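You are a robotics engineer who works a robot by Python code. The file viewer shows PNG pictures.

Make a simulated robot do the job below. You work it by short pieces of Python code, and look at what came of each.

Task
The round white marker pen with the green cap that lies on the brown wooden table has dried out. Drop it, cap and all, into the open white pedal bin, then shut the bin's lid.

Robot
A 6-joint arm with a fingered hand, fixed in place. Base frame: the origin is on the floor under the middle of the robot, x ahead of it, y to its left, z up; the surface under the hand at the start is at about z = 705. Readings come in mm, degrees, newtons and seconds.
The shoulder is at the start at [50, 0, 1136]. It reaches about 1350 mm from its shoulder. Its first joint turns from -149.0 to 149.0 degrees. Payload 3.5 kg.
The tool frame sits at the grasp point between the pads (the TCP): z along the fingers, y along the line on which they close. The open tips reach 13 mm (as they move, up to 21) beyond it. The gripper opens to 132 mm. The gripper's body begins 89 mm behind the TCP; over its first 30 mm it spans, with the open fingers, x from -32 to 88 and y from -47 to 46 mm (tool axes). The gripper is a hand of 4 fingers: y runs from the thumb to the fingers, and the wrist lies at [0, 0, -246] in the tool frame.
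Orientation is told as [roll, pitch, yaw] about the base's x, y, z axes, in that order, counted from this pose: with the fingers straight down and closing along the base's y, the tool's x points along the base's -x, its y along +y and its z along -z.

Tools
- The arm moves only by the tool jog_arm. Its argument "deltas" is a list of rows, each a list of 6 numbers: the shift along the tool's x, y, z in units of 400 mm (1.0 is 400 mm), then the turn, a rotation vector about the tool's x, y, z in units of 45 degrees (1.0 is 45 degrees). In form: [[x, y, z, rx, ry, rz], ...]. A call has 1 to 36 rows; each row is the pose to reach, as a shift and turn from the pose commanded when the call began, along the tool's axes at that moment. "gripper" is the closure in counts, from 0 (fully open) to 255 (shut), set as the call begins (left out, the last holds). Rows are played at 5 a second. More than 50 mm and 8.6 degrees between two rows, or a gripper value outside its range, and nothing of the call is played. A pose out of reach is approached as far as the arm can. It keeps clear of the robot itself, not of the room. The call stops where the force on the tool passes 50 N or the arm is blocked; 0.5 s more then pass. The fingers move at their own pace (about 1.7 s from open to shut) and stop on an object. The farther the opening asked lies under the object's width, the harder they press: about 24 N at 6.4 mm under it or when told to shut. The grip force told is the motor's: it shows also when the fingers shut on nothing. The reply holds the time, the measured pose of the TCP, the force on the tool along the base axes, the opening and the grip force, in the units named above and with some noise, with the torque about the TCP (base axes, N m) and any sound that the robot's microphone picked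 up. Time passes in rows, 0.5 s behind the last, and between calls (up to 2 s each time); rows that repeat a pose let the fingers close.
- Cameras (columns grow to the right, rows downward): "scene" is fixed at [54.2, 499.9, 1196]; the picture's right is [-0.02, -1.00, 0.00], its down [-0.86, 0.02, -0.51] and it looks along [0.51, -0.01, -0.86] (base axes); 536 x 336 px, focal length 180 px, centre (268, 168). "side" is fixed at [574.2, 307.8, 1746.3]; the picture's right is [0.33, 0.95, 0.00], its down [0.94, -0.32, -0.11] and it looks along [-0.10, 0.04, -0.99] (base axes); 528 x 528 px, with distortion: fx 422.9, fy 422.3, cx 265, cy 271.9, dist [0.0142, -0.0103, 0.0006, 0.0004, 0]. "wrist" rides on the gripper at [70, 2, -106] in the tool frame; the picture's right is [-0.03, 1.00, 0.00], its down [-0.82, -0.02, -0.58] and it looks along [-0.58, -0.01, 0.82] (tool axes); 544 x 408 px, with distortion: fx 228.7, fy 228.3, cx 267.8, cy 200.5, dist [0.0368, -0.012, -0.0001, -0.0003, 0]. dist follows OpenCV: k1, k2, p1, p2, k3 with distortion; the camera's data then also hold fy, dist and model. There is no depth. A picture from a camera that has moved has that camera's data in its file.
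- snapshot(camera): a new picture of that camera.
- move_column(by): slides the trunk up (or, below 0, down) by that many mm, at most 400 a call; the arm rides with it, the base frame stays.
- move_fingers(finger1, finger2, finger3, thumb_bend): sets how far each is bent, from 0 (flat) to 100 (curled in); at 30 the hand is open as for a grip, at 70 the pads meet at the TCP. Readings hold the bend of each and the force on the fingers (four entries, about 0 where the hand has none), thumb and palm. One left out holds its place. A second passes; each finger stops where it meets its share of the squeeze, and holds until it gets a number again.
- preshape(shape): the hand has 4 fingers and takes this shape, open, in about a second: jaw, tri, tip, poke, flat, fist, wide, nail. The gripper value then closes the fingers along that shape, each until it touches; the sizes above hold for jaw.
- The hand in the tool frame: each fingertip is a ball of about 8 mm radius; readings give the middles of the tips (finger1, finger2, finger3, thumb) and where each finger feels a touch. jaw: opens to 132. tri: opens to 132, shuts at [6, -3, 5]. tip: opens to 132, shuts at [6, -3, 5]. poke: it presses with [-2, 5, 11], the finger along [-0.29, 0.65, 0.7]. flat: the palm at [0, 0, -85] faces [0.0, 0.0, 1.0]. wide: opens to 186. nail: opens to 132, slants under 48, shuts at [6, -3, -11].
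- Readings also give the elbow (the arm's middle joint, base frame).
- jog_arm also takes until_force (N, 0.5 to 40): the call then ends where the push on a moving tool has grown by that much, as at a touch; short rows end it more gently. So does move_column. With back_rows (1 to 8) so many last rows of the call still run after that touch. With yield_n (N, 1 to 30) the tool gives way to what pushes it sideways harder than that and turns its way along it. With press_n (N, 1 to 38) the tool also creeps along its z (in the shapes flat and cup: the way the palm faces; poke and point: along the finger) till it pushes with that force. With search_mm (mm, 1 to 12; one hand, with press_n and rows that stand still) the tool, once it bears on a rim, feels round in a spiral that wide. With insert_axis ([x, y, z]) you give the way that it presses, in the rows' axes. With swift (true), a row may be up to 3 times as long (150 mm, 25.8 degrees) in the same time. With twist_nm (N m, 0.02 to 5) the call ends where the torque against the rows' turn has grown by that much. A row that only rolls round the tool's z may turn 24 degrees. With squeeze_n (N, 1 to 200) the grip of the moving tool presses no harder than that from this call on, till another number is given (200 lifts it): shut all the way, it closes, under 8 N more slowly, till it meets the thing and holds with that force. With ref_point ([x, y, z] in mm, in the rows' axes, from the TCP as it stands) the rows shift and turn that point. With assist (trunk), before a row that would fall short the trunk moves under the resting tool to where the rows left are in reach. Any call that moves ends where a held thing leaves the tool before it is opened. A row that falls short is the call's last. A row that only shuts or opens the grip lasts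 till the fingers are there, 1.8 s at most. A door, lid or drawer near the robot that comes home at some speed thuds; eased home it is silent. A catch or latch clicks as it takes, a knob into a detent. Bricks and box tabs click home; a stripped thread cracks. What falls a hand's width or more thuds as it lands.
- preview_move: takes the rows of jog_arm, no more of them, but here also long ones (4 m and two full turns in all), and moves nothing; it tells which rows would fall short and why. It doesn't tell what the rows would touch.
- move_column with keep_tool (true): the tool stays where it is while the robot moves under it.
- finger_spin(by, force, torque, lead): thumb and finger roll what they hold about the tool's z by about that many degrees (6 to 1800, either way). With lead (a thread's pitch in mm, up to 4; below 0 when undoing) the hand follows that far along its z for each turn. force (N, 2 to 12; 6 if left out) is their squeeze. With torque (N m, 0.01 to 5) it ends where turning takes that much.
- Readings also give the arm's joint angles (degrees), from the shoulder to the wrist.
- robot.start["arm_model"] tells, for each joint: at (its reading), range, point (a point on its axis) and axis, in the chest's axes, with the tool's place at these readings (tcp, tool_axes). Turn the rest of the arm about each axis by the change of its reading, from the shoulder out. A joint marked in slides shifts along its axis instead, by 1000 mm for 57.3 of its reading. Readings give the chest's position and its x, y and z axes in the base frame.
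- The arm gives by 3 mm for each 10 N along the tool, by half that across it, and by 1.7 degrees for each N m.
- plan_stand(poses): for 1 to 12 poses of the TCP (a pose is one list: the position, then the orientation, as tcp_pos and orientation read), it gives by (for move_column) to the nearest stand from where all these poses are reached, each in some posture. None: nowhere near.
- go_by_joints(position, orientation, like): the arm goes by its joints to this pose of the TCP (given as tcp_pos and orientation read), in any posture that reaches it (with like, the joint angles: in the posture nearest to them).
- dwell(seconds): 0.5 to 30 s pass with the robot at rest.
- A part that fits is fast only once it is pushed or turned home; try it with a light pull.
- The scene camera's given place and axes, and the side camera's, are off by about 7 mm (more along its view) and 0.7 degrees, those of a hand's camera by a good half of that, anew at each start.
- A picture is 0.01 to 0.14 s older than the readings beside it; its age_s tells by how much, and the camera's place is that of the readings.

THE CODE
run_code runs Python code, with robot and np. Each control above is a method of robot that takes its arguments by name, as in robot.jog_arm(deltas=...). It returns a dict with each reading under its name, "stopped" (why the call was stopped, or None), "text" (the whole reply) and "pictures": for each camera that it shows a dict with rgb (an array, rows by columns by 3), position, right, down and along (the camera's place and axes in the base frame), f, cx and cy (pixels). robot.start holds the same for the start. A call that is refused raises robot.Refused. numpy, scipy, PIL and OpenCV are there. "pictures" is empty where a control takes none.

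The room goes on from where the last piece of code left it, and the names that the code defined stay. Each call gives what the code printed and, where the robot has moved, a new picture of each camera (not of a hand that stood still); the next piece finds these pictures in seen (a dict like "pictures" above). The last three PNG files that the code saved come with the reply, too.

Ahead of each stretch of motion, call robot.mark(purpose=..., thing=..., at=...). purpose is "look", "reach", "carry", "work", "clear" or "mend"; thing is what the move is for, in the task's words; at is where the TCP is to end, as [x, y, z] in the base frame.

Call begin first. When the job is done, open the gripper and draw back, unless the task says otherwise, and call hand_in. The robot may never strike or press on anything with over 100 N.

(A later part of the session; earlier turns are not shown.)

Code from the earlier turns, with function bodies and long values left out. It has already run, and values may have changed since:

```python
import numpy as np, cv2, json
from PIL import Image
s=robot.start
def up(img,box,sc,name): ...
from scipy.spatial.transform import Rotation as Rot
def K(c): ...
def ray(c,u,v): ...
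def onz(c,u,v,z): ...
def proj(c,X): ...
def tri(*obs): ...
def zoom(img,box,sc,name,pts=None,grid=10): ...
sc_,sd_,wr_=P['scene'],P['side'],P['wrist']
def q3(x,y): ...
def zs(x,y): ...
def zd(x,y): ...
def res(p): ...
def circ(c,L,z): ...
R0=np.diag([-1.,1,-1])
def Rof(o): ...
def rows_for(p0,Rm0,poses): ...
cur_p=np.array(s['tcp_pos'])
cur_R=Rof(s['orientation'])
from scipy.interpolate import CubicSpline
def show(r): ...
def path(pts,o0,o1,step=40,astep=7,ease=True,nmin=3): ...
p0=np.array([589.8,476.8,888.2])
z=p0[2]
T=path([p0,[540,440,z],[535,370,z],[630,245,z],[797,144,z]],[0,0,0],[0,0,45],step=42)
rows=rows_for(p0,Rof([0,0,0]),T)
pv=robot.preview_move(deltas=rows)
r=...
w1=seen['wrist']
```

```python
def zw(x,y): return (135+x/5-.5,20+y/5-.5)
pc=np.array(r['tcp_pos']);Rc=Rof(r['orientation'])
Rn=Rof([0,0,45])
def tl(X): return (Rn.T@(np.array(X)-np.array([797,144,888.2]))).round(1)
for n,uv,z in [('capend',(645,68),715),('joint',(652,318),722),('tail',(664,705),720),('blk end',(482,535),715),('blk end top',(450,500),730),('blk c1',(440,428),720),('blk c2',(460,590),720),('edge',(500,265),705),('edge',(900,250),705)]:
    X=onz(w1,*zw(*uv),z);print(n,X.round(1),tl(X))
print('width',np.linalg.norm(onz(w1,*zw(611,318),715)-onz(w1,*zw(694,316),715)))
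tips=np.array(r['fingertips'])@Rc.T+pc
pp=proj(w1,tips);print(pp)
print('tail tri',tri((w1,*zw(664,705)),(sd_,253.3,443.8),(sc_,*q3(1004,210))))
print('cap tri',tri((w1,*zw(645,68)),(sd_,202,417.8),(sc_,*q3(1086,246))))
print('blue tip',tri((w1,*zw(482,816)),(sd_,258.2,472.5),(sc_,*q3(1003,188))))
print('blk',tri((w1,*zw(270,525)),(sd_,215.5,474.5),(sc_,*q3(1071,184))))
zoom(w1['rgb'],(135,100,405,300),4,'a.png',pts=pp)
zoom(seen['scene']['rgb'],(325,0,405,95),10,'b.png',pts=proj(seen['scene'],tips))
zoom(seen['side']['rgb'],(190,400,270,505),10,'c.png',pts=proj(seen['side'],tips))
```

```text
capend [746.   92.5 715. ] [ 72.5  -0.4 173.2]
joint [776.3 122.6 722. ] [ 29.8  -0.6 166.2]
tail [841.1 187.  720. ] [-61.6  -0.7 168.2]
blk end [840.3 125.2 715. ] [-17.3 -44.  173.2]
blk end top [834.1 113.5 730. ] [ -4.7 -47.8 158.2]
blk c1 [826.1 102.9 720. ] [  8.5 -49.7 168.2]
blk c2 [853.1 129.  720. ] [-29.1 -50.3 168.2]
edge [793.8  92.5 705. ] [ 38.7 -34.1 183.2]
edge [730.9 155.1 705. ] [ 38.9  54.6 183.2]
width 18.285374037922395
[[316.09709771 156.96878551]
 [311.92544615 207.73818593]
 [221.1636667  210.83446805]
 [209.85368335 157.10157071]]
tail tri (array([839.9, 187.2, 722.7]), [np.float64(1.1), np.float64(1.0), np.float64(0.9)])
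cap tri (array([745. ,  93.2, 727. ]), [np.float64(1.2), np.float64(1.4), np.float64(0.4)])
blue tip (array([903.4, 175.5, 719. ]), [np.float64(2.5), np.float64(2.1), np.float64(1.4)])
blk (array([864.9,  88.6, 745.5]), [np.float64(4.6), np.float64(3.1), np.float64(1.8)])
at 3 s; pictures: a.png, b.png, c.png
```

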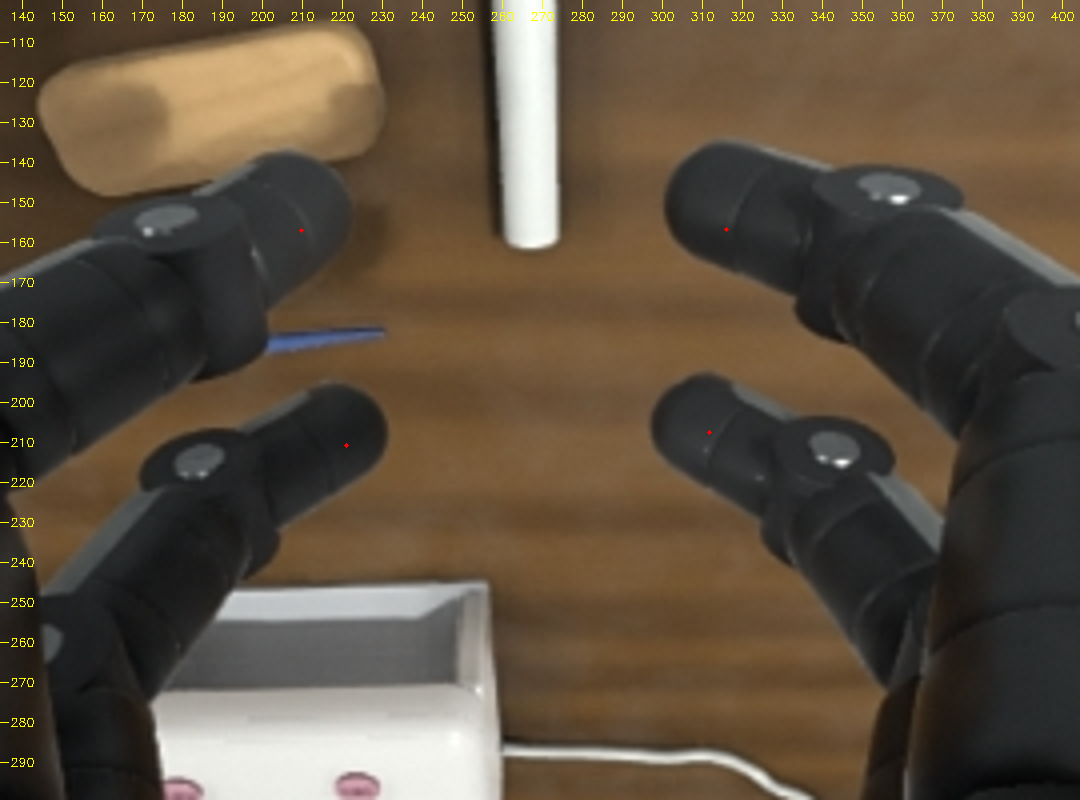

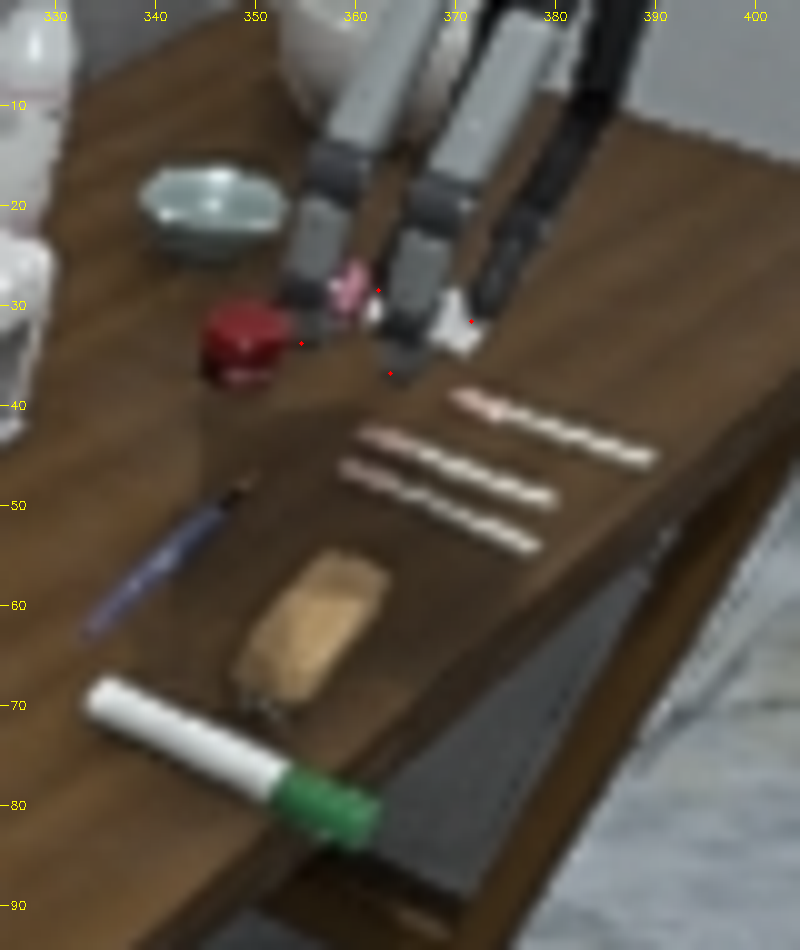

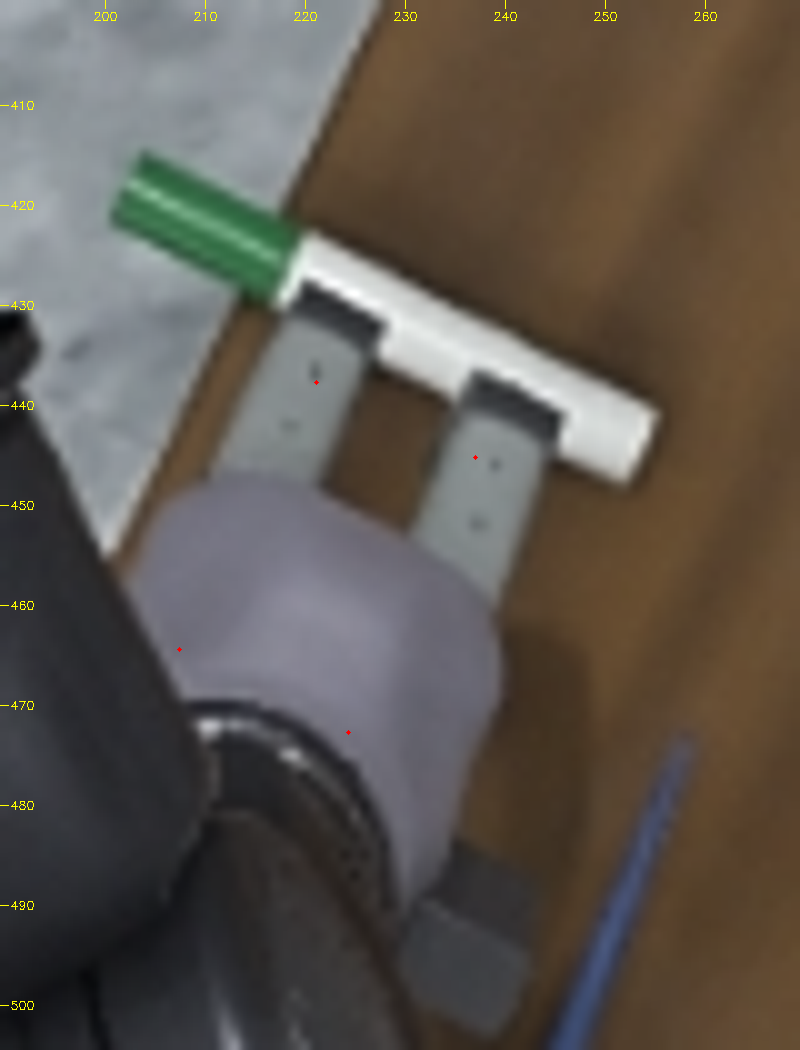

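```python
def ontoolx(c,u,v,x,pc,Rc):
    o,d=ray(c,u,v);o=Rc.T@(o-pc);d=Rc.T@d
    return (o+d*(x-o[0])/d[0]).round(1)
for n,uv,x in [('tip ctr',(315,150.5),18),('distal pin',(356.5,146.5),27),('distal outer',(375,150),27),('mid pin',(415,183),28),('mid outer',(447,188),28),('L tip',(207,152),18),('L pin',(176.5,154),27),('L outer',(158,158),27)]:
    print(n,ontoolx(w1,*uv,x,pc,Rc))
# brush outline in both views at trial heights
import matplotlib; matplotlib.use('Agg')
import matplotlib.pyplot as plt
bw=[zw(*p) for p in [(48,522),(85,482),(250,452),(410,424),(450,436),(470,475),(482,535),(470,578),(440,598),(135,645),(90,630),(62,580),(48,522)]]
bd=[(190+x/10-.5,400+y/10-.5) for x,y in [(245,548),(275,518),(305,510),(365,528),(392,570),(390,620),(288,930),(255,965),(215,968),(160,945),(136,900),(142,860),(245,548)]]
fig,ax=plt.subplots(1,3,figsize=(15,6))
for a,z in zip(ax,(720,735,750)):
    for c,L,col in((w1,bw,'r'),(sd_,bd,'b')):
        Q=np.array([tl(onz(c,u,v,z)) for u,v in L]);a.plot(Q[:,1],Q[:,0],col)
    a.add_patch(plt.Rectangle((-9.7,-62),18.3,134,fill=False));a.set_aspect('equal');a.grid();a.set_title(str(z))
plt.tight_layout();plt.savefig('a.png',dpi=80)
```

```text
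tip ctr [18.  28.2 11.8]
distal pin [27.  43.6 -5.9]
distal outer [ 27.   50.4 -10.6]
mid pin [ 28.   51.8 -41.1]
mid outer [ 28.   60.  -44.7]
L tip [ 18.  -32.4  13.5]
L pin [ 27.  -39.9  -9.3]
L outer [ 27.  -46.8 -13.3]
Traceback (most recent call last):
  File "code8", line 8, in <module>
    import matplotlib; matplotlib.use('Agg')
    ^^^^^^^^^^^^^^^^^
ModuleNotFoundError: No module named 'matplotlib'
at 3 s; pictures: none, as the robot has not moved
```

```python
bw=[zw(*p) for p in [(48,522),(85,482),(250,452),(410,424),(450,436),(470,475),(482,535),(470,578),(440,598),(135,645),(90,630),(62,580),(48,522)]]
bd=[(190+x/10-.5,400+y/10-.5) for x,y in [(245,548),(275,518),(305,510),(365,528),(392,570),(390,620),(288,930),(255,965),(215,968),(160,945),(136,900),(142,860),(245,548)]]
ims=[]
for z in (720,735,750):
    im=np.full((540,600,3),255,np.uint8)
    f=lambda x,y:(int(500+3*y),int(270-3*x))
    for g in range(-160,100,10):
        cv2.line(im,f(g,-170),f(g,40),(225,225,225));cv2.line(im,f(-90,g),f(90,g),(225,225,225))
        if g%20==0: cv2.putText(im,str(g),f(g,-165),0,.4,(0,0,0));cv2.putText(im,str(g),f(-85,g),0,.4,(0,0,0))
    for c,L,col in((w1,bw,(255,0,0)),(sd_,bd,(0,0,255))):
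        Q=np.array([f(*tl(onz(c,u,v,z))[:2]) for u,v in L]);cv2.polylines(im,[Q],True,col,2)
    cv2.rectangle(im,f(72,-9.7),f(-62,8.6),(0,0,0));cv2.line(im,f(30,-9.7),f(30,8.6),(0,150,0))
    ims.append(im)
Image.fromarray(np.hstack(ims)).save('a.png')
```

```text
at 3 s; pictures: a.png
```

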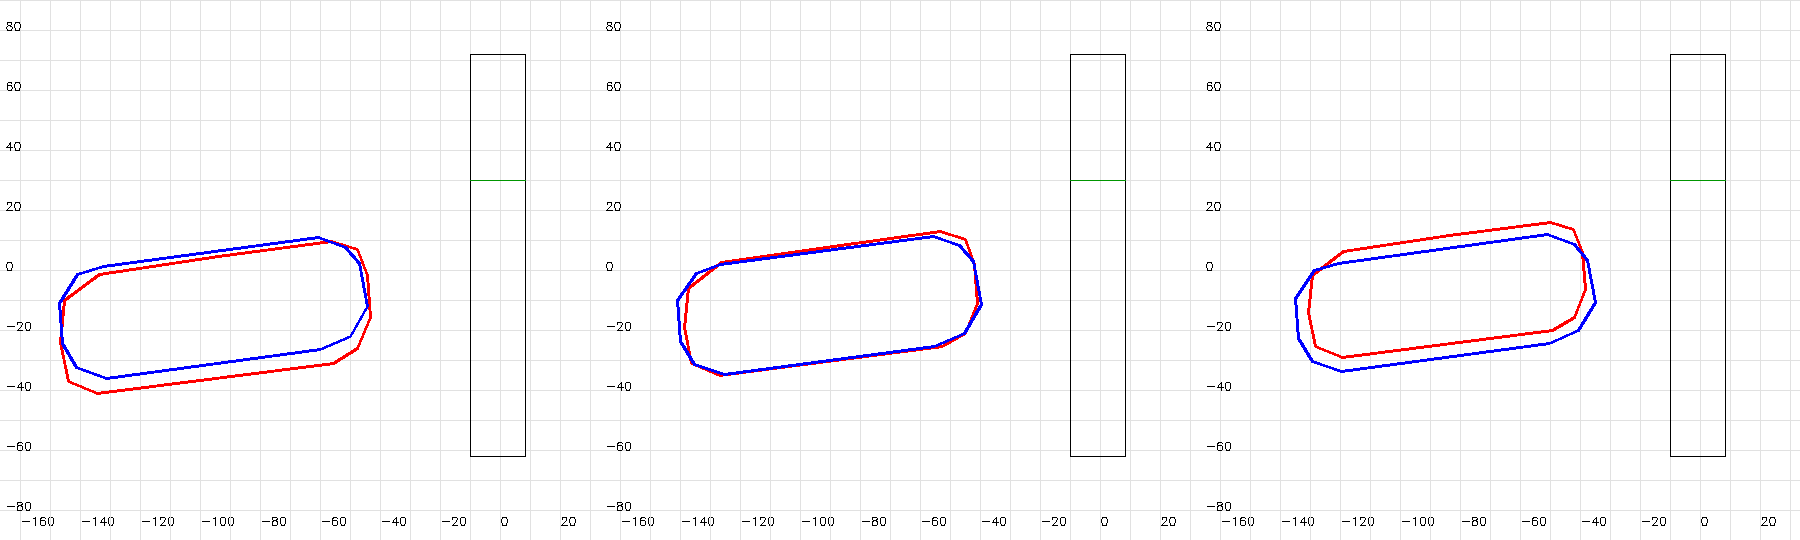

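```python
cmd_p=np.array([797,144,888.2]);cmd_o=np.array([0,0,45.])
def go(pts,o1=None,step=40,astep=7,nmin=3,ease=True,**kw):
    global cmd_p,cmd_o
    o1=cmd_o if o1 is None else np.array(o1,float)
    pts=[list(p)+[cmd_p[2]] if len(p)==2 else list(p) for p in pts]
    T=path([cmd_p]+pts,cmd_o,o1,step=step,astep=astep,nmin=nmin,ease=ease)
    rows=rows_for(cmd_p,Rof(cmd_o),T)
    pv=robot.preview_move(deltas=rows)
    if 'every row is in reach' not in pv['text']:
        print(pv['text']); raise RuntimeError('not in reach')
    r=robot.jog_arm(deltas=rows,**kw)
    cmd_p=np.array(pts[-1],float) if not r['stopped'] else np.array(r['tcp_pos']);cmd_o=o1
    return r
def col(by,**kw):
    global cmd_p
    r=robot.move_column(by=by,**kw)
    cmd_p=cmd_p+np.array([0,0,by]) if not r['stopped'] else np.array([cmd_p[0],cmd_p[1],r['tcp_pos'][2]])
    return r
g=cmd_p+Rn@np.array([43,0.0,0])
robot.mark(purpose='reach',thing='white marker pen with the green cap',at=[float(g[0]),float(g[1]),720])
r=go([g[:2]],step=20,gripper=182);show(r)
r=col(-125);show(r);print(r['text'])
```

```text
stopped None
time_s 4.6
tcp_pos [767.2, 113.5, 889.6]
orientation [0.2, 0.0, 44.9]
ft_force [0.1, 0.2, -0.9]
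wrist_torque [0.03, -0.01, 0.03]
finger_gap 38.2
grip_force 0.1
finger forces [0.0, 0.0, 0.1, 0.1, 0.0, 0.0]
fingertips [[17.9, 26.4, 5.0], [-18.0, 27.5, 5.1], [-18.1, -26.9, 5.2], [17.8, -27.4, 5.3]]
joint angles [-8.9, 0.0, 7.1, 7.1, 0.2, -90.2, -126.0]
trunk travel left (down, up) [-801.0, 169.0]
stopped None
time_s 6.6
tcp_pos [766.9, 113.8, 763.0]
orientation [0.2, 0.1, 44.9]
ft_force [-0.4, -0.4, -0.4]
wrist_torque [0.01, 0.0, 0.0]
finger_gap 38.2
grip_force 0.1
finger forces [0.0, 0.0, 0.0, 0.0, 0.0, 0.0]
fingertips [[17.9, 26.4, 5.0], [-18.0, 27.5, 5.1], [-18.1, -26.9, 5.2], [17.8, -27.4, 5.3]]
joint angles [-8.9, 0.0, 7.0, 7.0, 0.2, -90.2, -126.0]
trunk travel left (down, up) [-676.0, 294.0]
time_s: 6.6
tcp_pos: [766.9, 113.8, 763.0]
orientation: [0.2, 0.1, 44.9]
ft_force: [-0.4, -0.4, -0.4]
wrist_torque: [0.01, 0.0, 0.0]
finger_gap: 38.2
grip_force: 0.1
shape: jaw
bend: [59.0, 59.0, 59.0, 58.0]
finger forces: [0.0, 0.0, 0.0, 0.0, 0.0, 0.0]
fingertips: [[17.9, 26.4, 5.0], [-18.0, 27.5, 5.1], [-18.1, -26.9, 5.2], [17.8, -27.4, 5.3]]
joint angles: [-8.9, 0.0, 7.0, 7.0, 0.2, -90.2, -126.0]
elbow: [670.6, 93.9, 1011.8]
trunk travel left (down, up): [-676.0, 294.0]
chest position: [-0.4, -0.3, 1009.8]
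chest axes: [[1.0, 0.0, 0.0], [0.0, 1.0, 0.0], [0.0, 0.0, 1.0]]
at 7 s; pictures: scene, wrist, side
```

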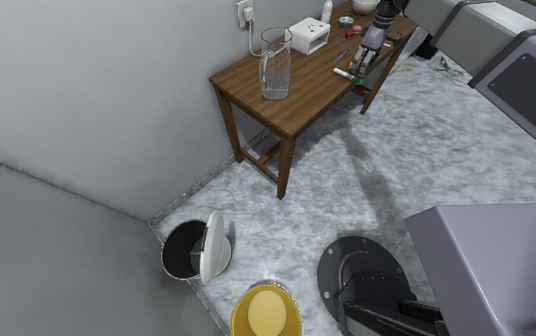

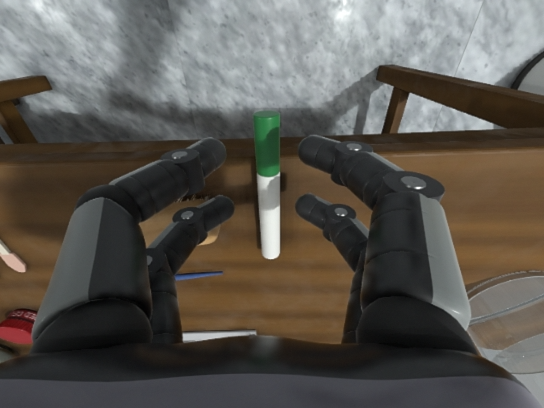

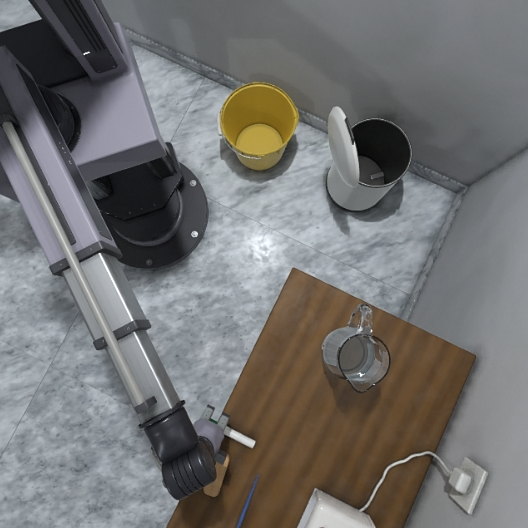

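```python
w2=seen['wrist'];r2=r
zoom(w2['rgb'],(170,100,350,280),6,'a.png')
def edges(img,v,u0,u1):
    row=img[v,u0:u1].astype(float);return row
for c,vs in((w1,(40,60,95,120,150)),(w2,(120,135,190,215,250))):
    for v in vs:
        row=c['rgb'][v-1:v+2,248:290].astype(float).mean(0)
        sig=(row[:,1]-row[:,0]) if row[:,1].max()<225 and (row[:,1]-row[:,0]).max()>30 else row[:,2]
        t=(sig.max()+np.median(np.r_[sig[:3],sig[-3:]]))/2
        i=np.where(sig>t)[0];a,b=i[0],i[-1]
        ua=248+a-(sig[a]-t)/(sig[a]-sig[a-1]);ub=248+b+(sig[b]-t)/(sig[b]-sig[b+1])
        A,B=onz(c,ua,v,714),onz(c,ub,v,714)
        print(v,round(ua,1),round(ub,1),tl((A+B)/2),np.linalg.norm(A-B).round(1))
print('tcp',tl(r['tcp_pos']))
print('joint',tri((w1,265,83.2),(w2,268,175.5)),'tail',tri((w1,267.3,161.5),(w2,270.5,258.5)),'cap',tri((w1,263.5,32.5),(w2,266.5,111)))
print('blue',tri((w1,230.8,182.7),(w2,223.5,273)))
```

```text
40 256.0 272.2 [ 67.   -0.  174.2] 16.3
60 257.0 272.5 [ 50.1  -0.  174.2] 16.2
95 258.5 273.2 [ 16.6  -0.  174.2] 16.8
120 259.9 273.5 [-1.110e+01  1.000e-01  1.742e+02] 16.4
150 260.9 273.9 [-49.5  -0.2 174.2] 16.9
120 254.2 279.1 [ 70.   -0.3 174.2] 16.8
135 254.9 268.6 [ 59.9  -4.  174.2] 9.6
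190 257.7 279.2 [ 14.   -0.6 174.2] 17.6
215 260.4 279.4 [-1.230e+01 -1.000e-01  1.742e+02] 16.8
250 262.4 279.4 [-57.1  -0.2 174.2] 16.9
tcp [ 4.260e+01 -1.000e-01  1.252e+02]
joint (array([777. , 123.2, 716.5]), [np.float64(0.0), np.float64(0.0)]) tail (array([842.3, 188.2, 719.5]), [np.float64(0.0), np.float64(0.0)]) cap (array([745.6,  92.1, 703. ]), [np.float64(0.1), np.float64(0.1)])
blue (array([909. , 177.3, 705.2]), [np.float64(0.3), np.float64(0.3)])
at 7 s; pictures: a.png
```

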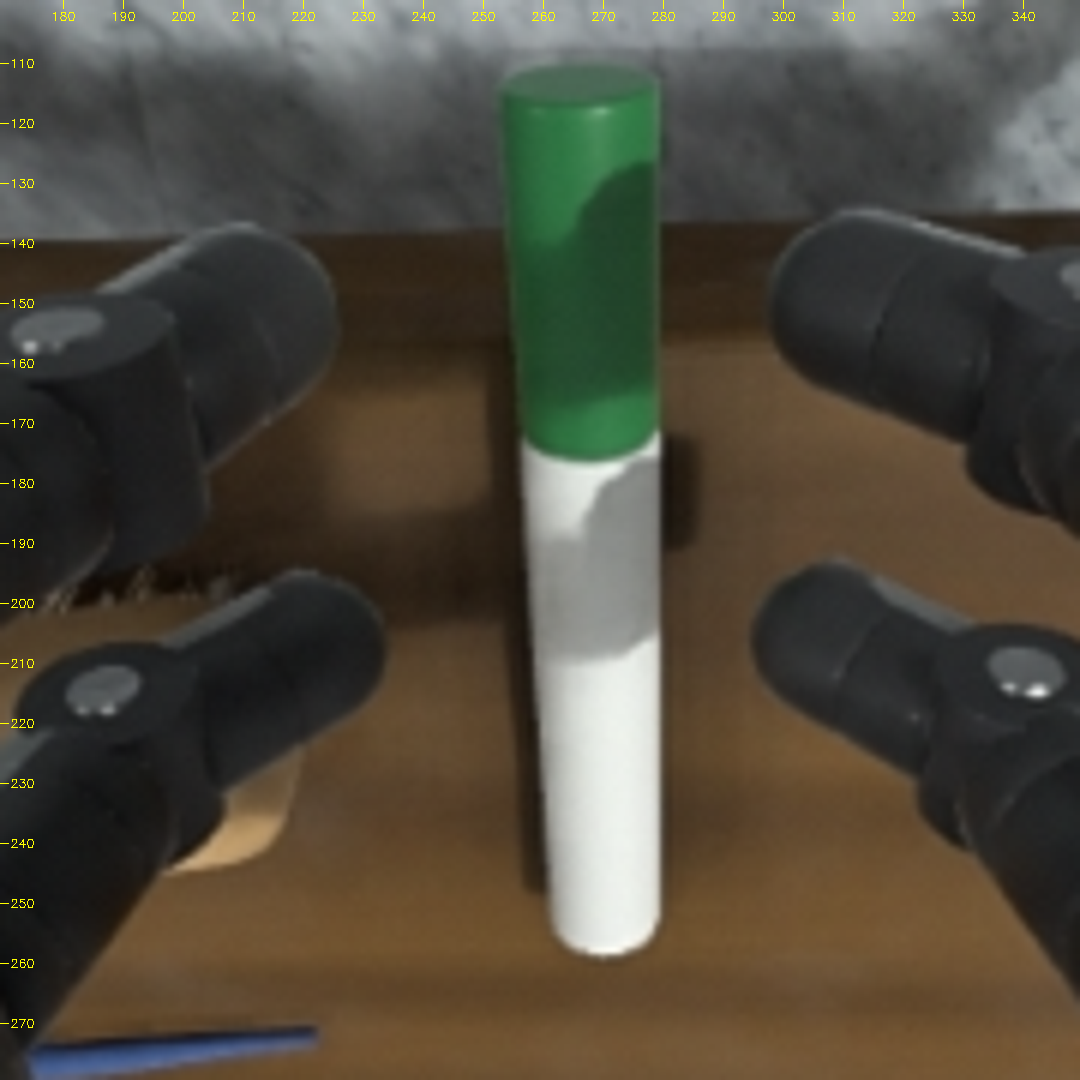

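```python
r=col(-49,until_force=2.5);show(r);print(r['text'])
```

```text
stopped the force on the tool changed by as much as was asked; the commanded pose is now the measured one
time_s 10.1
tcp_pos [766.3, 112.2, 718.7]
orientation [0.2, -0.2, 44.8]
ft_force [-0.5, -0.3, 3.7]
wrist_torque [0.05, -0.06, 0.01]
finger_gap 38.3
grip_force 0.0
finger forces [0.1, 2.0, 2.8, 0.1, 0.1, 0.0]
fingertips [[17.9, 26.4, 5.0], [-18.0, 27.5, 5.1], [-18.1, -26.9, 5.2], [17.8, -27.4, 5.3]]
joint angles [-8.8, 0.0, 7.0, 7.0, 0.2, -90.1, -126.0]
trunk travel left (down, up) [-630.0, 340.0]
>> touch: [-, [-17.7, 25.7, 14.6], [-18.0, -26.2, 13.7], -]
time_s: 10.1
tcp_pos: [766.3, 112.2, 718.7]
orientation: [0.2, -0.2, 44.8]
ft_force: [-0.5, -0.3, 3.7]
wrist_torque: [0.05, -0.06, 0.01]
finger_gap: 38.3
grip_force: 0.0
shape: jaw
bend: [59.0, 59.0, 59.0, 58.0]
finger forces: [0.1, 2.0, 2.8, 0.1, 0.1, 0.0]
fingertips: [[17.9, 26.4, 5.0], [-18.0, 27.5, 5.1], [-18.1, -26.9, 5.2], [17.8, -27.4, 5.3]]
touch: [-, [-17.7, 25.7, 14.6], [-18.0, -26.2, 13.7], -]
joint angles: [-8.8, 0.0, 7.0, 7.0, 0.2, -90.1, -126.0]
elbow: [669.3, 96.9, 965.1]
trunk travel left (down, up): [-630.0, 340.0]
chest position: [0.9, 0.1, 965.7]
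chest axes: [[1.0, 0.0, 0.0003], [0.0, 1.0, 0.0], [-0.0003, 0.0, 1.0]]
stopped: the force on the tool changed by as much as was asked; the commanded pose is now the measured one
at 10 s; pictures: scene, wrist, side
```

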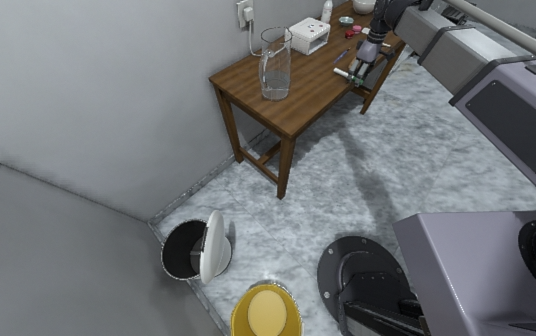

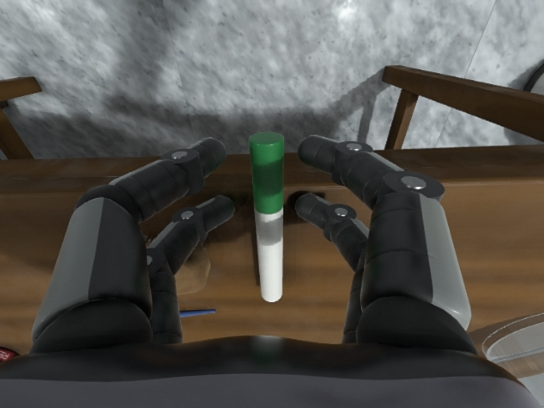

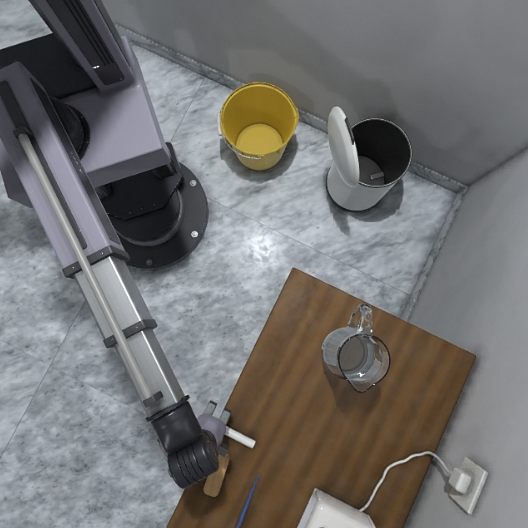

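```python
cmd_p=np.array(r['tcp_pos'])
r=robot.jog_arm(deltas=[[0,0,0,0,0,0]]*2,gripper=255,squeeze_n=12);show(r)
zoom(r['pictures']['wrist']['rgb'] if 'wrist' in r['pictures'] else robot.snapshot(camera='wrist')['pictures']['wrist']['rgb'],(170,110,350,310),5,'a.png')
```

```text
stopped None
time_s 11.8
tcp_pos [766.4, 112.1, 718.3]
orientation [0.2, -0.1, 44.8]
ft_force [0.1, 0.3, 0.4]
wrist_torque [-0.02, 0.0, 0.0]
finger_gap 15.6
grip_force 8.1
finger forces [8.9, 8.4, 8.4, 0.0, 8.9, 0.0]
fingertips [[17.1, 13.3, 4.8], [-17.9, 13.6, 4.9], [-18.0, -15.3, 3.9], [18.5, -14.7, 4.3]]
joint angles [-8.8, 0.0, 7.0, 7.0, 0.2, -90.1, -126.0]
trunk travel left (down, up) [-630.0, 340.0]
>> touch: [[18.2, 8.6, 4.2], [-17.1, 9.0, 3.8], [-17.5, -11.0, 3.8], [17.9, -9.9, 3.5]]
at 12 s; pictures: scene, wrist, side, a.png
```

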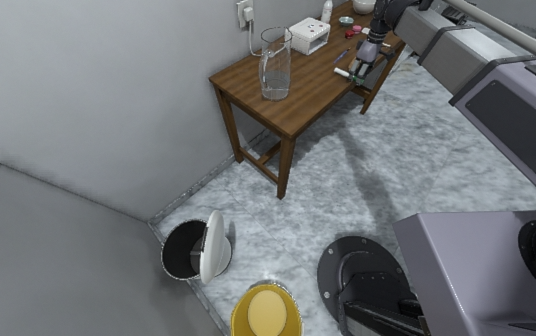

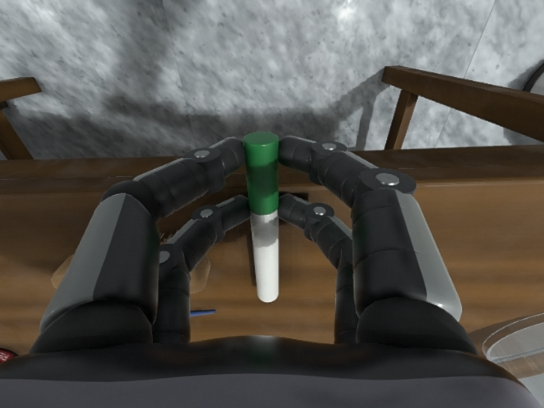

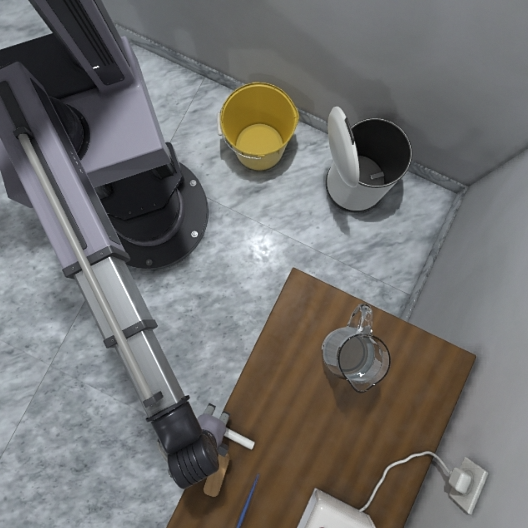

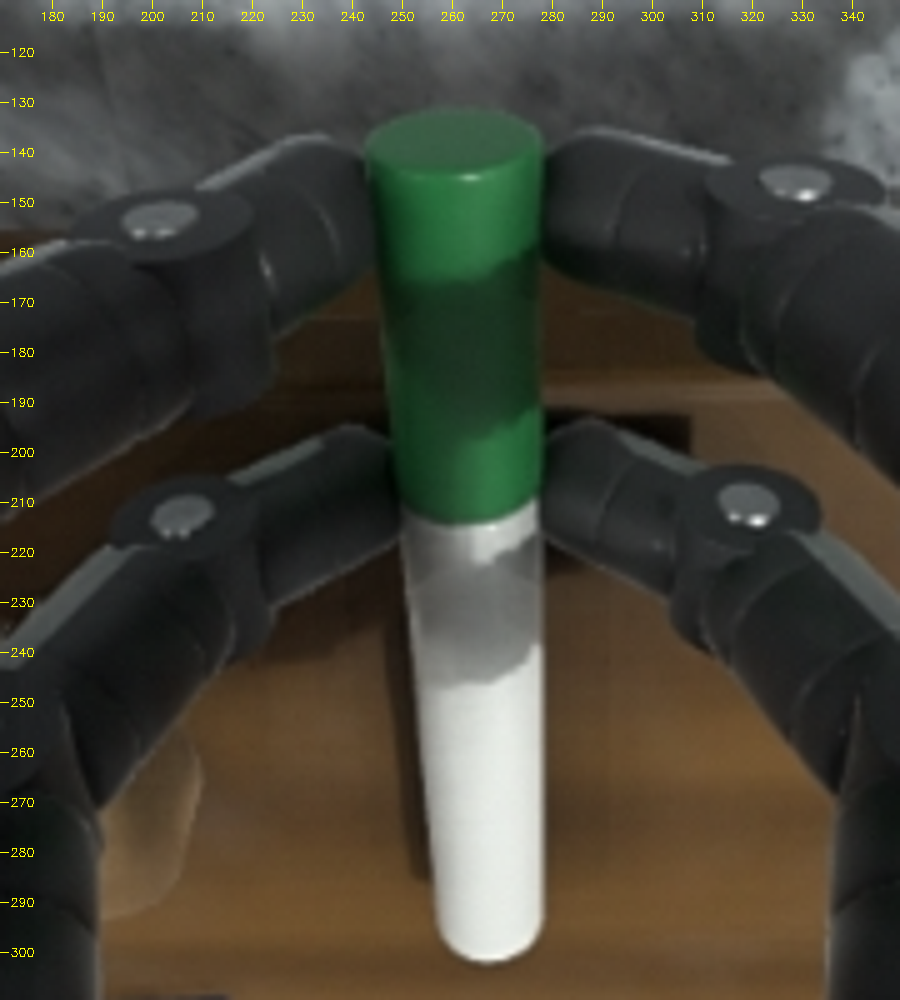

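```python
robot.mark(purpose='carry',thing='white marker pen with the green cap',at=[120,845,470])
r=col(50);show(r)
```

```text
stopped None
time_s 13.0
tcp_pos [766.7, 112.1, 770.9]
orientation [0.2, 0.1, 44.7]
ft_force [0.4, 0.2, 0.1]
wrist_torque [-0.01, 0.02, -0.03]
finger_gap 15.5
grip_force 8.4
finger forces [7.6, 7.1, 7.4, 0.1, 7.3, 0.1]
fingertips [[17.1, 13.3, 4.8], [-17.9, 13.6, 4.9], [-18.0, -15.3, 3.9], [19.4, -15.2, 4.8]]
joint angles [-8.8, 0.0, 7.0, 7.0, 0.1, -90.2, -126.0]
trunk travel left (down, up) [-680.0, 290.0]
>> touch: [[18.2, 8.5, 4.3], [-17.0, 9.4, 3.6], [-17.3, -9.8, 4.1], [18.9, -9.4, 3.6]]
at 13 s; pictures: scene, wrist, side
```

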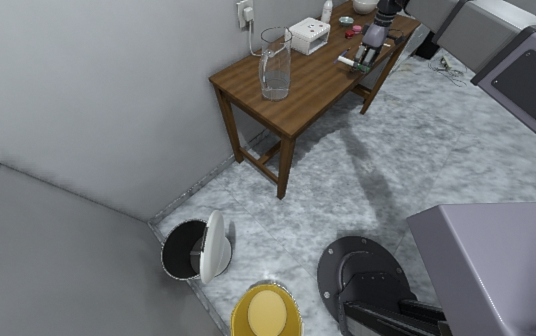

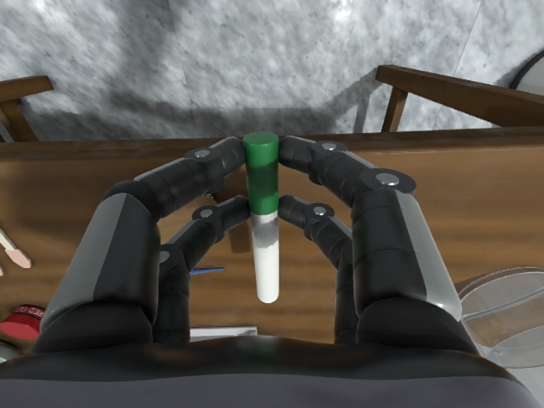

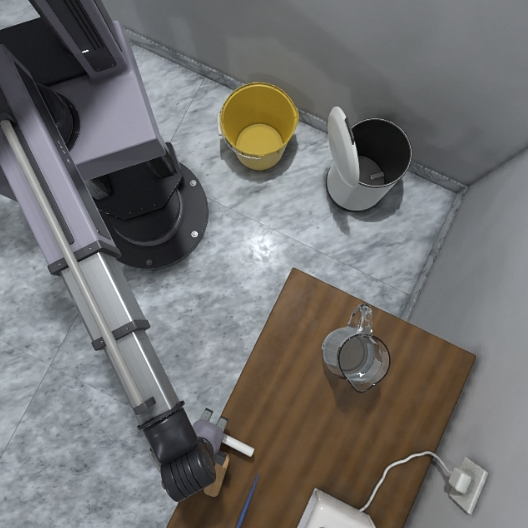

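```python
cmd_p=np.array([766.6,112.1,770.5]);cmd_o=np.array([0.2,0.0,44.8])
r=go([[620,195],[455,375],[285,615],[124,835]],o1=[0,0,0],step=45);show(r)
```

```text
would fall short: row 16, 17 (row 16: the arm can't take that pose from this posture; short by 23.0 mm and 1.0 degrees; another posture of the arm reaches the last pose; with assist the robot looks for a place from which the rows are in reach)
fingertips at the last pose, as now bent (base frame): [[106.0, 849.0, 764.0], [142.0, 849.0, 764.0], [142.0, 820.0, 765.0], [105.0, 820.0, 764.0]]
Traceback (most recent call last):
  File "code15", line 3, in <module>
    r=go([[620,195],[455,375],[285,615],[124,835]],o1=[0,0,0],step=45);show(r)
  File "code10", line 11, in go
    print(pv['text']); raise RuntimeError('not in reach')
                       ^^^^^^^^^^^^^^^^^^^^^^^^^^^^^^^^^^
RuntimeError: not in reach
at 13 s; pictures: scene, wrist, side
```

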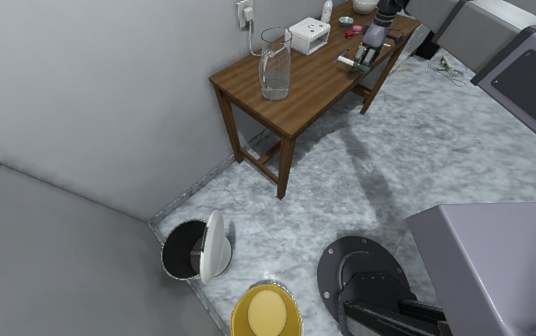

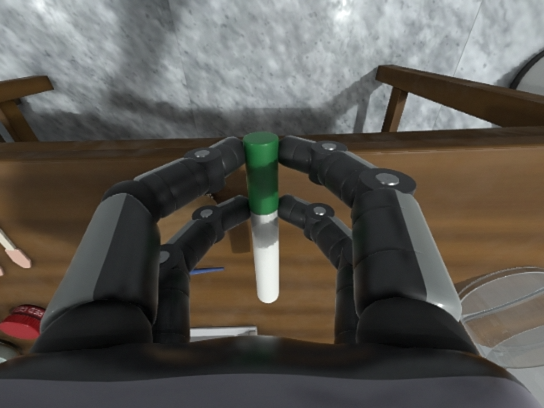

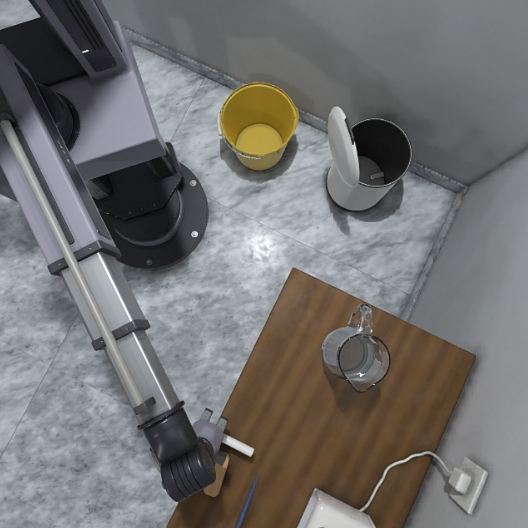

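```python
def test(pts,o1,step=45):
    pts=[list(p)+[cmd_p[2]] for p in pts]
    T=path([cmd_p]+pts,cmd_o,o1,step=step)
    pv=robot.preview_move(deltas=rows_for(cmd_p,Rof(cmd_o),T))
    Q=np.array([t[0] for t in T]);rad=np.hypot(Q[:,0]-50,Q[:,1])
    tail=np.array([p+Rm@np.array([-106,0,0]) for p,Rm in T])
    print(len(T),pv['text'].split('\n')[0]);print('rad',rad.round());print('az',np.degrees(np.arctan2(Q[:,1],Q[:,0]-50)).round())
    print('tail-jug',(np.hypot(tail[:,0]-712,tail[:,1]-467)-62).min().round(),'tail-handle',np.hypot(tail[:,0]-620,tail[:,1]-492).min().round(),'tcp-handle',np.hypot(Q[:,0]-607,Q[:,1]-499).min().round())
test([[620,195],[455,375],[285,615],[124,835]],[0,0,0])
test([[630,205],[475,390],[305,620],[124,835]],[0,0,0])
test([[620,195],[455,375],[285,615],[124,835]],[0,0,0],38)
test([[620,195],[455,375],[285,615],[124,835]],[0,0,44.8])
```

```text
28 would fall short: row 16, 17 (row 16: the arm can't take that pose from this posture; short by 23.0 mm and 1.0 degrees; another posture of the arm reaches the last pose; with assist the robot looks for a place from which the rows are in reach)
rad [722. 713. 699. 679. 654. 626. 598. 577. 562. 553. 549. 551. 557. 566.
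 580. 596. 616. 638. 662. 688. 716. 745. 773. 796. 814. 827. 836. 838.]
az [ 9. 10. 10. 12. 14. 16. 19. 23. 28. 32. 37. 41. 46. 51. 55. 59. 63. 66.
 70. 73. 76. 78. 80. 82. 83. 84. 85. 85.]
tail-jug 94.0 tail-handle 99.0 tcp-handle 197.0
28 would fall short: row 16, 17 (row 16: the arm can't take that pose from this posture; short by 23.0 mm and 1.0 degrees; another posture of the arm reaches the last pose; with assist the robot looks for a place from which the rows are in reach)
rad [723. 714. 701. 682. 660. 634. 611. 593. 581. 574. 573. 576. 582. 592.
 604. 620. 637. 657. 679. 702. 727. 753. 778. 799. 816. 828. 836. 838.]
az [ 9. 10. 11. 12. 14. 17. 20. 24. 28. 33. 37. 42. 46. 50. 54. 58. 62. 66.
 69. 72. 75. 78. 80. 82. 83. 84. 85. 85.]
tail-jug 71.0 tail-handle 75.0 tcp-handle 172.0
34 would fall short: row 16, 25, 26 (row 16: the arm can't take that pose from this posture; short by 13.0 mm and 1.0 degrees; another posture of the arm reaches the last pose; with assist the robot looks for a place from which the rows are in reach)
rad [723. 717. 707. 693. 676. 655. 632. 609. 589. 573. 561. 553. 550. 549.
 552. 558. 566. 577. 590. 605. 622. 641. 661. 682. 704. 728. 752. 774.
 793. 809. 822. 831. 836. 838.]
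az [ 9.  9. 10. 11. 12. 13. 15. 18. 21. 24. 28. 32. 35. 39. 43. 47. 51. 54.
 57. 61. 64. 67. 69. 72. 74. 77. 79. 81. 82. 83. 84. 84. 85. 85.]
tail-jug 93.0 tail-handle 99.0 tcp-handle 196.0
28 would fall short: row 16, 17 (row 16: the arm can't take that pose from this posture; short by 23.0 mm and 0.0 degrees; another posture of the arm reaches the last pose; with assist the robot looks for a place from which the rows are in reach)
rad [722. 713. 699. 679. 654. 626. 598. 577. 562. 553. 549. 551. 557. 566.
 580. 596. 616. 638. 662. 688. 716. 745. 773. 796. 814. 827. 836. 838.]
az [ 9. 10. 10. 12. 14. 16. 19. 23. 28. 32. 37. 41. 46. 51. 55. 59. 63. 66.
 70. 73. 76. 78. 80. 82. 83. 84. 85. 85.]
tail-jug 92.0 tail-handle 98.0 tcp-handle 197.0
at 13 s; pictures: scene, wrist, side
```

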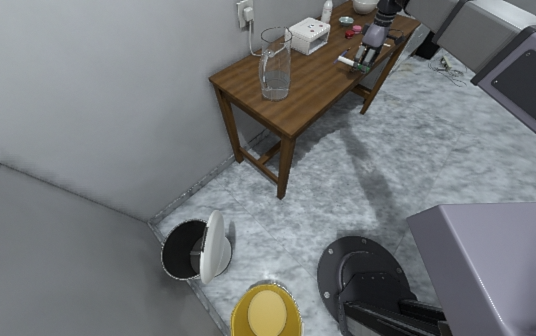

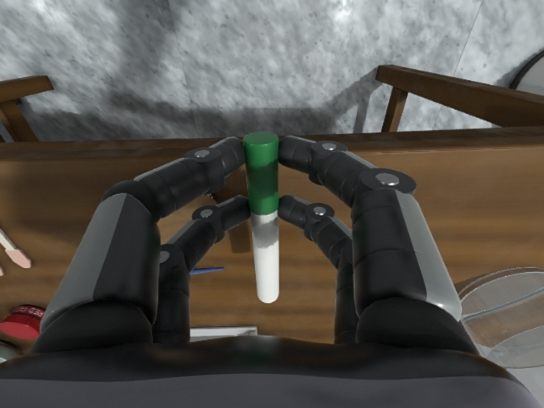

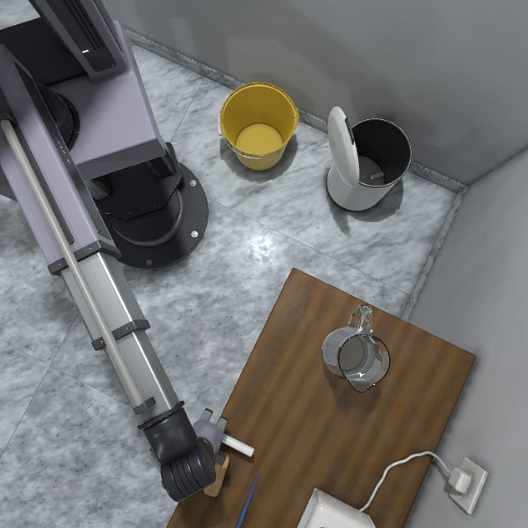

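```python
def pv2(pts,o0,o1,step,dz=0):
    pts=[list(p)+[cmd_p[2]+dz*(i+1)/len(pts)] for i,p in enumerate(pts)]
    T=path([cmd_p]+pts,o0,o1,step=step)
    pv=robot.preview_move(deltas=rows_for(cmd_p,Rof(o0),T))
    return len(T),pv['text'][:110],pv['text'].split('\n')[-1][-60:]
W=[[620,195],[455,375],[285,615],[124,835]]
for dz in (-2,-1,1,2):
    print(dz,pv2(W,cmd_o,[0,0,0],45,dz))
for st in (48,42,40,36):
    print(st,pv2(W,cmd_o,[0,0,0],st,1))
```

```text
-2 (28, 'every row is in reach\nfingertips at the last pose, as now bent (base frame): [[106.0, 849.0, 762.0], [142.0, 8', '849.0, 762.0], [142.0, 820.0, 763.0], [105.0, 820.0, 762.0]]')
-1 (28, 'every row is in reach\nfingertips at the last pose, as now bent (base frame): [[106.0, 849.0, 763.0], [142.0, 8', '849.0, 763.0], [142.0, 820.0, 764.0], [105.0, 820.0, 763.0]]')
1 (28, "would fall short: row 14, 16, 17, 18, 19, 21, 23, 24, 25, 26, 27 (row 14: the arm can't take that pose from th", '849.0, 765.0], [142.0, 820.0, 766.0], [105.0, 820.0, 765.0]]')
2 (28, "would fall short: row 14, 15, 16, 17, 18, 19, 20, 21, 22, 23, 24, 25, 26, 27, 28 (row 14: the arm can't take t", '849.0, 766.0], [142.0, 820.0, 767.0], [105.0, 820.0, 766.0]]')
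48 (27, "would fall short: row 14, 16, 17, 18, 19, 21, 23, 24, 25, 26, 27 (row 14: the arm can't take that pose from th", '849.0, 765.0], [142.0, 820.0, 766.0], [105.0, 820.0, 765.0]]')
42 (30, "would fall short: row 16, 17, 18, 19, 21, 24, 25, 26, 27 (row 16: the arm can't take that pose from this postu", '849.0, 765.0], [142.0, 820.0, 766.0], [105.0, 820.0, 765.0]]')
40 (32, "would fall short: row 16, 17, 18, 19, 21, 24, 25, 26, 27, 30 (row 16: the arm can't take that pose from this p", '849.0, 765.0], [142.0, 820.0, 766.0], [105.0, 820.0, 765.0]]')
36 (35, "would fall short: row 16, 17, 18, 19, 21, 25, 26, 27, 30 (row 16: the arm can't take that pose from this postu", '849.0, 765.0], [142.0, 820.0, 766.0], [105.0, 820.0, 765.0]]')
at 13 s; pictures: scene, wrist, side
```

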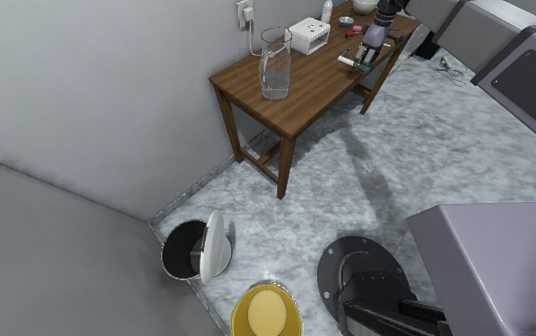

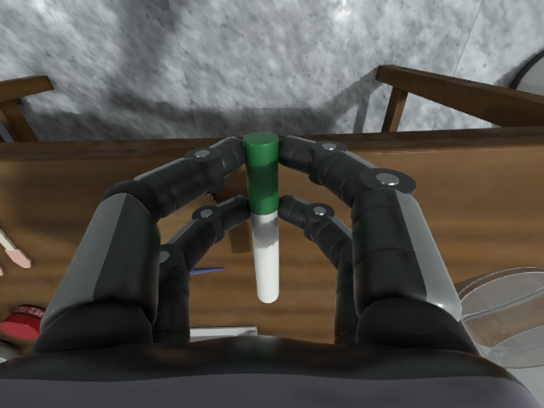

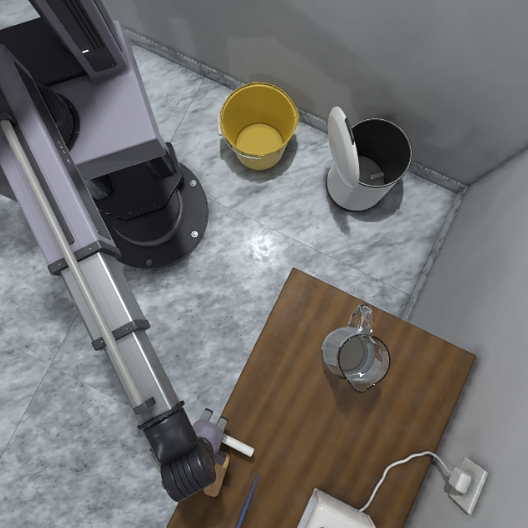

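```python
best=None
for o0 in ([0.2,-0.2,44.8],[0.2,-0.12,44.8],[0.2,-0.06,44.8]):
    out=pv2(W,o0,[0,0,0],45);print(o0,out[1][:40])
    if best is None and out[1].startswith('every'): best=o0
cmd_o=np.array(best)
r=go(W,o1=[0,0,0],step=45);show(r)
```

```text
[0.2, -0.2, 44.8] would fall short: row 16, 17 (row 16: th
[0.2, -0.12, 44.8] would fall short: row 16, 17 (row 16: th
[0.2, -0.06, 44.8] would fall short: row 16, 17 (row 16: th
Traceback (most recent call last):
  File "code18", line 7, in <module>
    r=go(W,o1=[0,0,0],step=45);show(r)
  File "code10", line 8, in go
    rows=rows_for(cmd_p,Rof(cmd_o),T)
                        ~~~^^^^^^^
  File "code4", line 3, in Rof
    def Rof(o): return Rot.from_euler('xyz',o,degrees=True).as_matrix()@R0
                       ~~~~~~~~~~~~~~^^^^^^^^^^^^^^^^^^^^^^
ValueError: Expected `angles` to be at most 2-dimensional with width equal to number of axes specified, got () for shape
at 13 s; pictures: scene, wrist, side
```

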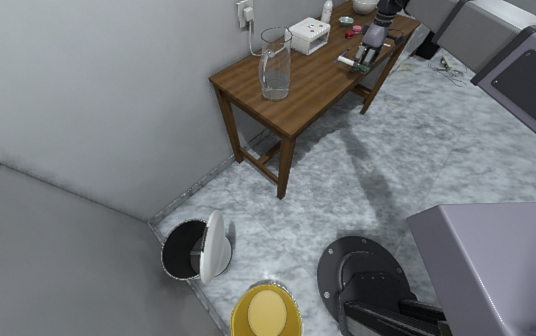

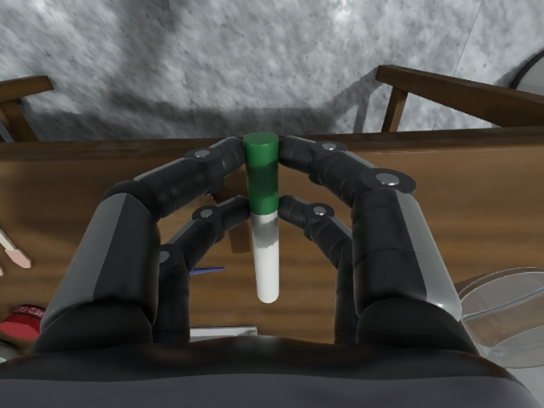

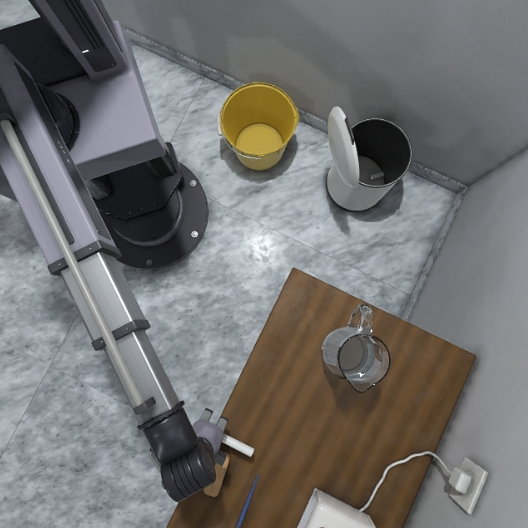

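```python
cmd_o=np.array([0.2,0.0,44.8])
def go(pts,o1=None,step=40,astep=7,nmin=3,ease=True,dzs=(0,-1,1,-2,2,-3,3),**kw):
    global cmd_p,cmd_o
    o1=cmd_o if o1 is None else np.array(o1,float)
    for dz in dzs:
        Q=[list(p)+[cmd_p[2]+dz*(i+1)/len(pts)] if len(p)==2 else list(p) for i,p in enumerate(pts)]
        T=path([cmd_p]+Q,cmd_o,o1,step=step,astep=astep,nmin=nmin,ease=ease)
        rows=rows_for(cmd_p,Rof(cmd_o),T)
        pv=robot.preview_move(deltas=rows)
        if 'every row is in reach' in pv['text']: break
    else:
        print(pv['text']); raise RuntimeError('not in reach')
    print('dz',dz,'rows',len(rows))
    r=robot.jog_arm(deltas=rows,**kw)
    if r['stopped']: cmd_p=np.array(r['tcp_pos']);cmd_o=np.array(r['orientation'])
    else: cmd_p=np.array([Q[-1][0],Q[-1][1],Q[-1][2]-dz]);cmd_o=o1
    return r
r=go(W,o1=[0,0,0],step=45,dzs=(-1.5,-1,-2));show(r)
```

```text
dz -1.5 rows 28
stopped None
time_s 16.4
tcp_pos [423.8, 416.9, 768.8]
orientation [0.2, 0.2, 23.4]
ft_force [0.5, 0.6, -0.6]
wrist_torque [-0.02, 0.03, -0.02]
finger_gap 15.4
grip_force 8.6
finger forces [8.5, 6.3, 6.3, 0.0, 8.4, 0.1]
fingertips [[17.1, 13.3, 4.8], [-17.9, 13.6, 4.9], [-18.4, -14.8, 4.7], [19.4, -15.2, 4.8]]
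joint angles [-48.0, 0.0, 2.3, 2.3, 0.4, -90.1, -65.4]
trunk travel left (down, up) [-680.0, 290.0]
>> touch: [[17.5, 9.3, 3.9], [-16.5, 8.8, 3.6], [-16.7, -8.8, 3.4], [18.3, -8.9, 4.0]]
>> out of reach, approached as far as the arm can: row 14 (row 14: the arm can't take that pose from this posture; short by 23.0 mm and 1.0 degrees)
at 16 s; pictures: scene, wrist, side
```

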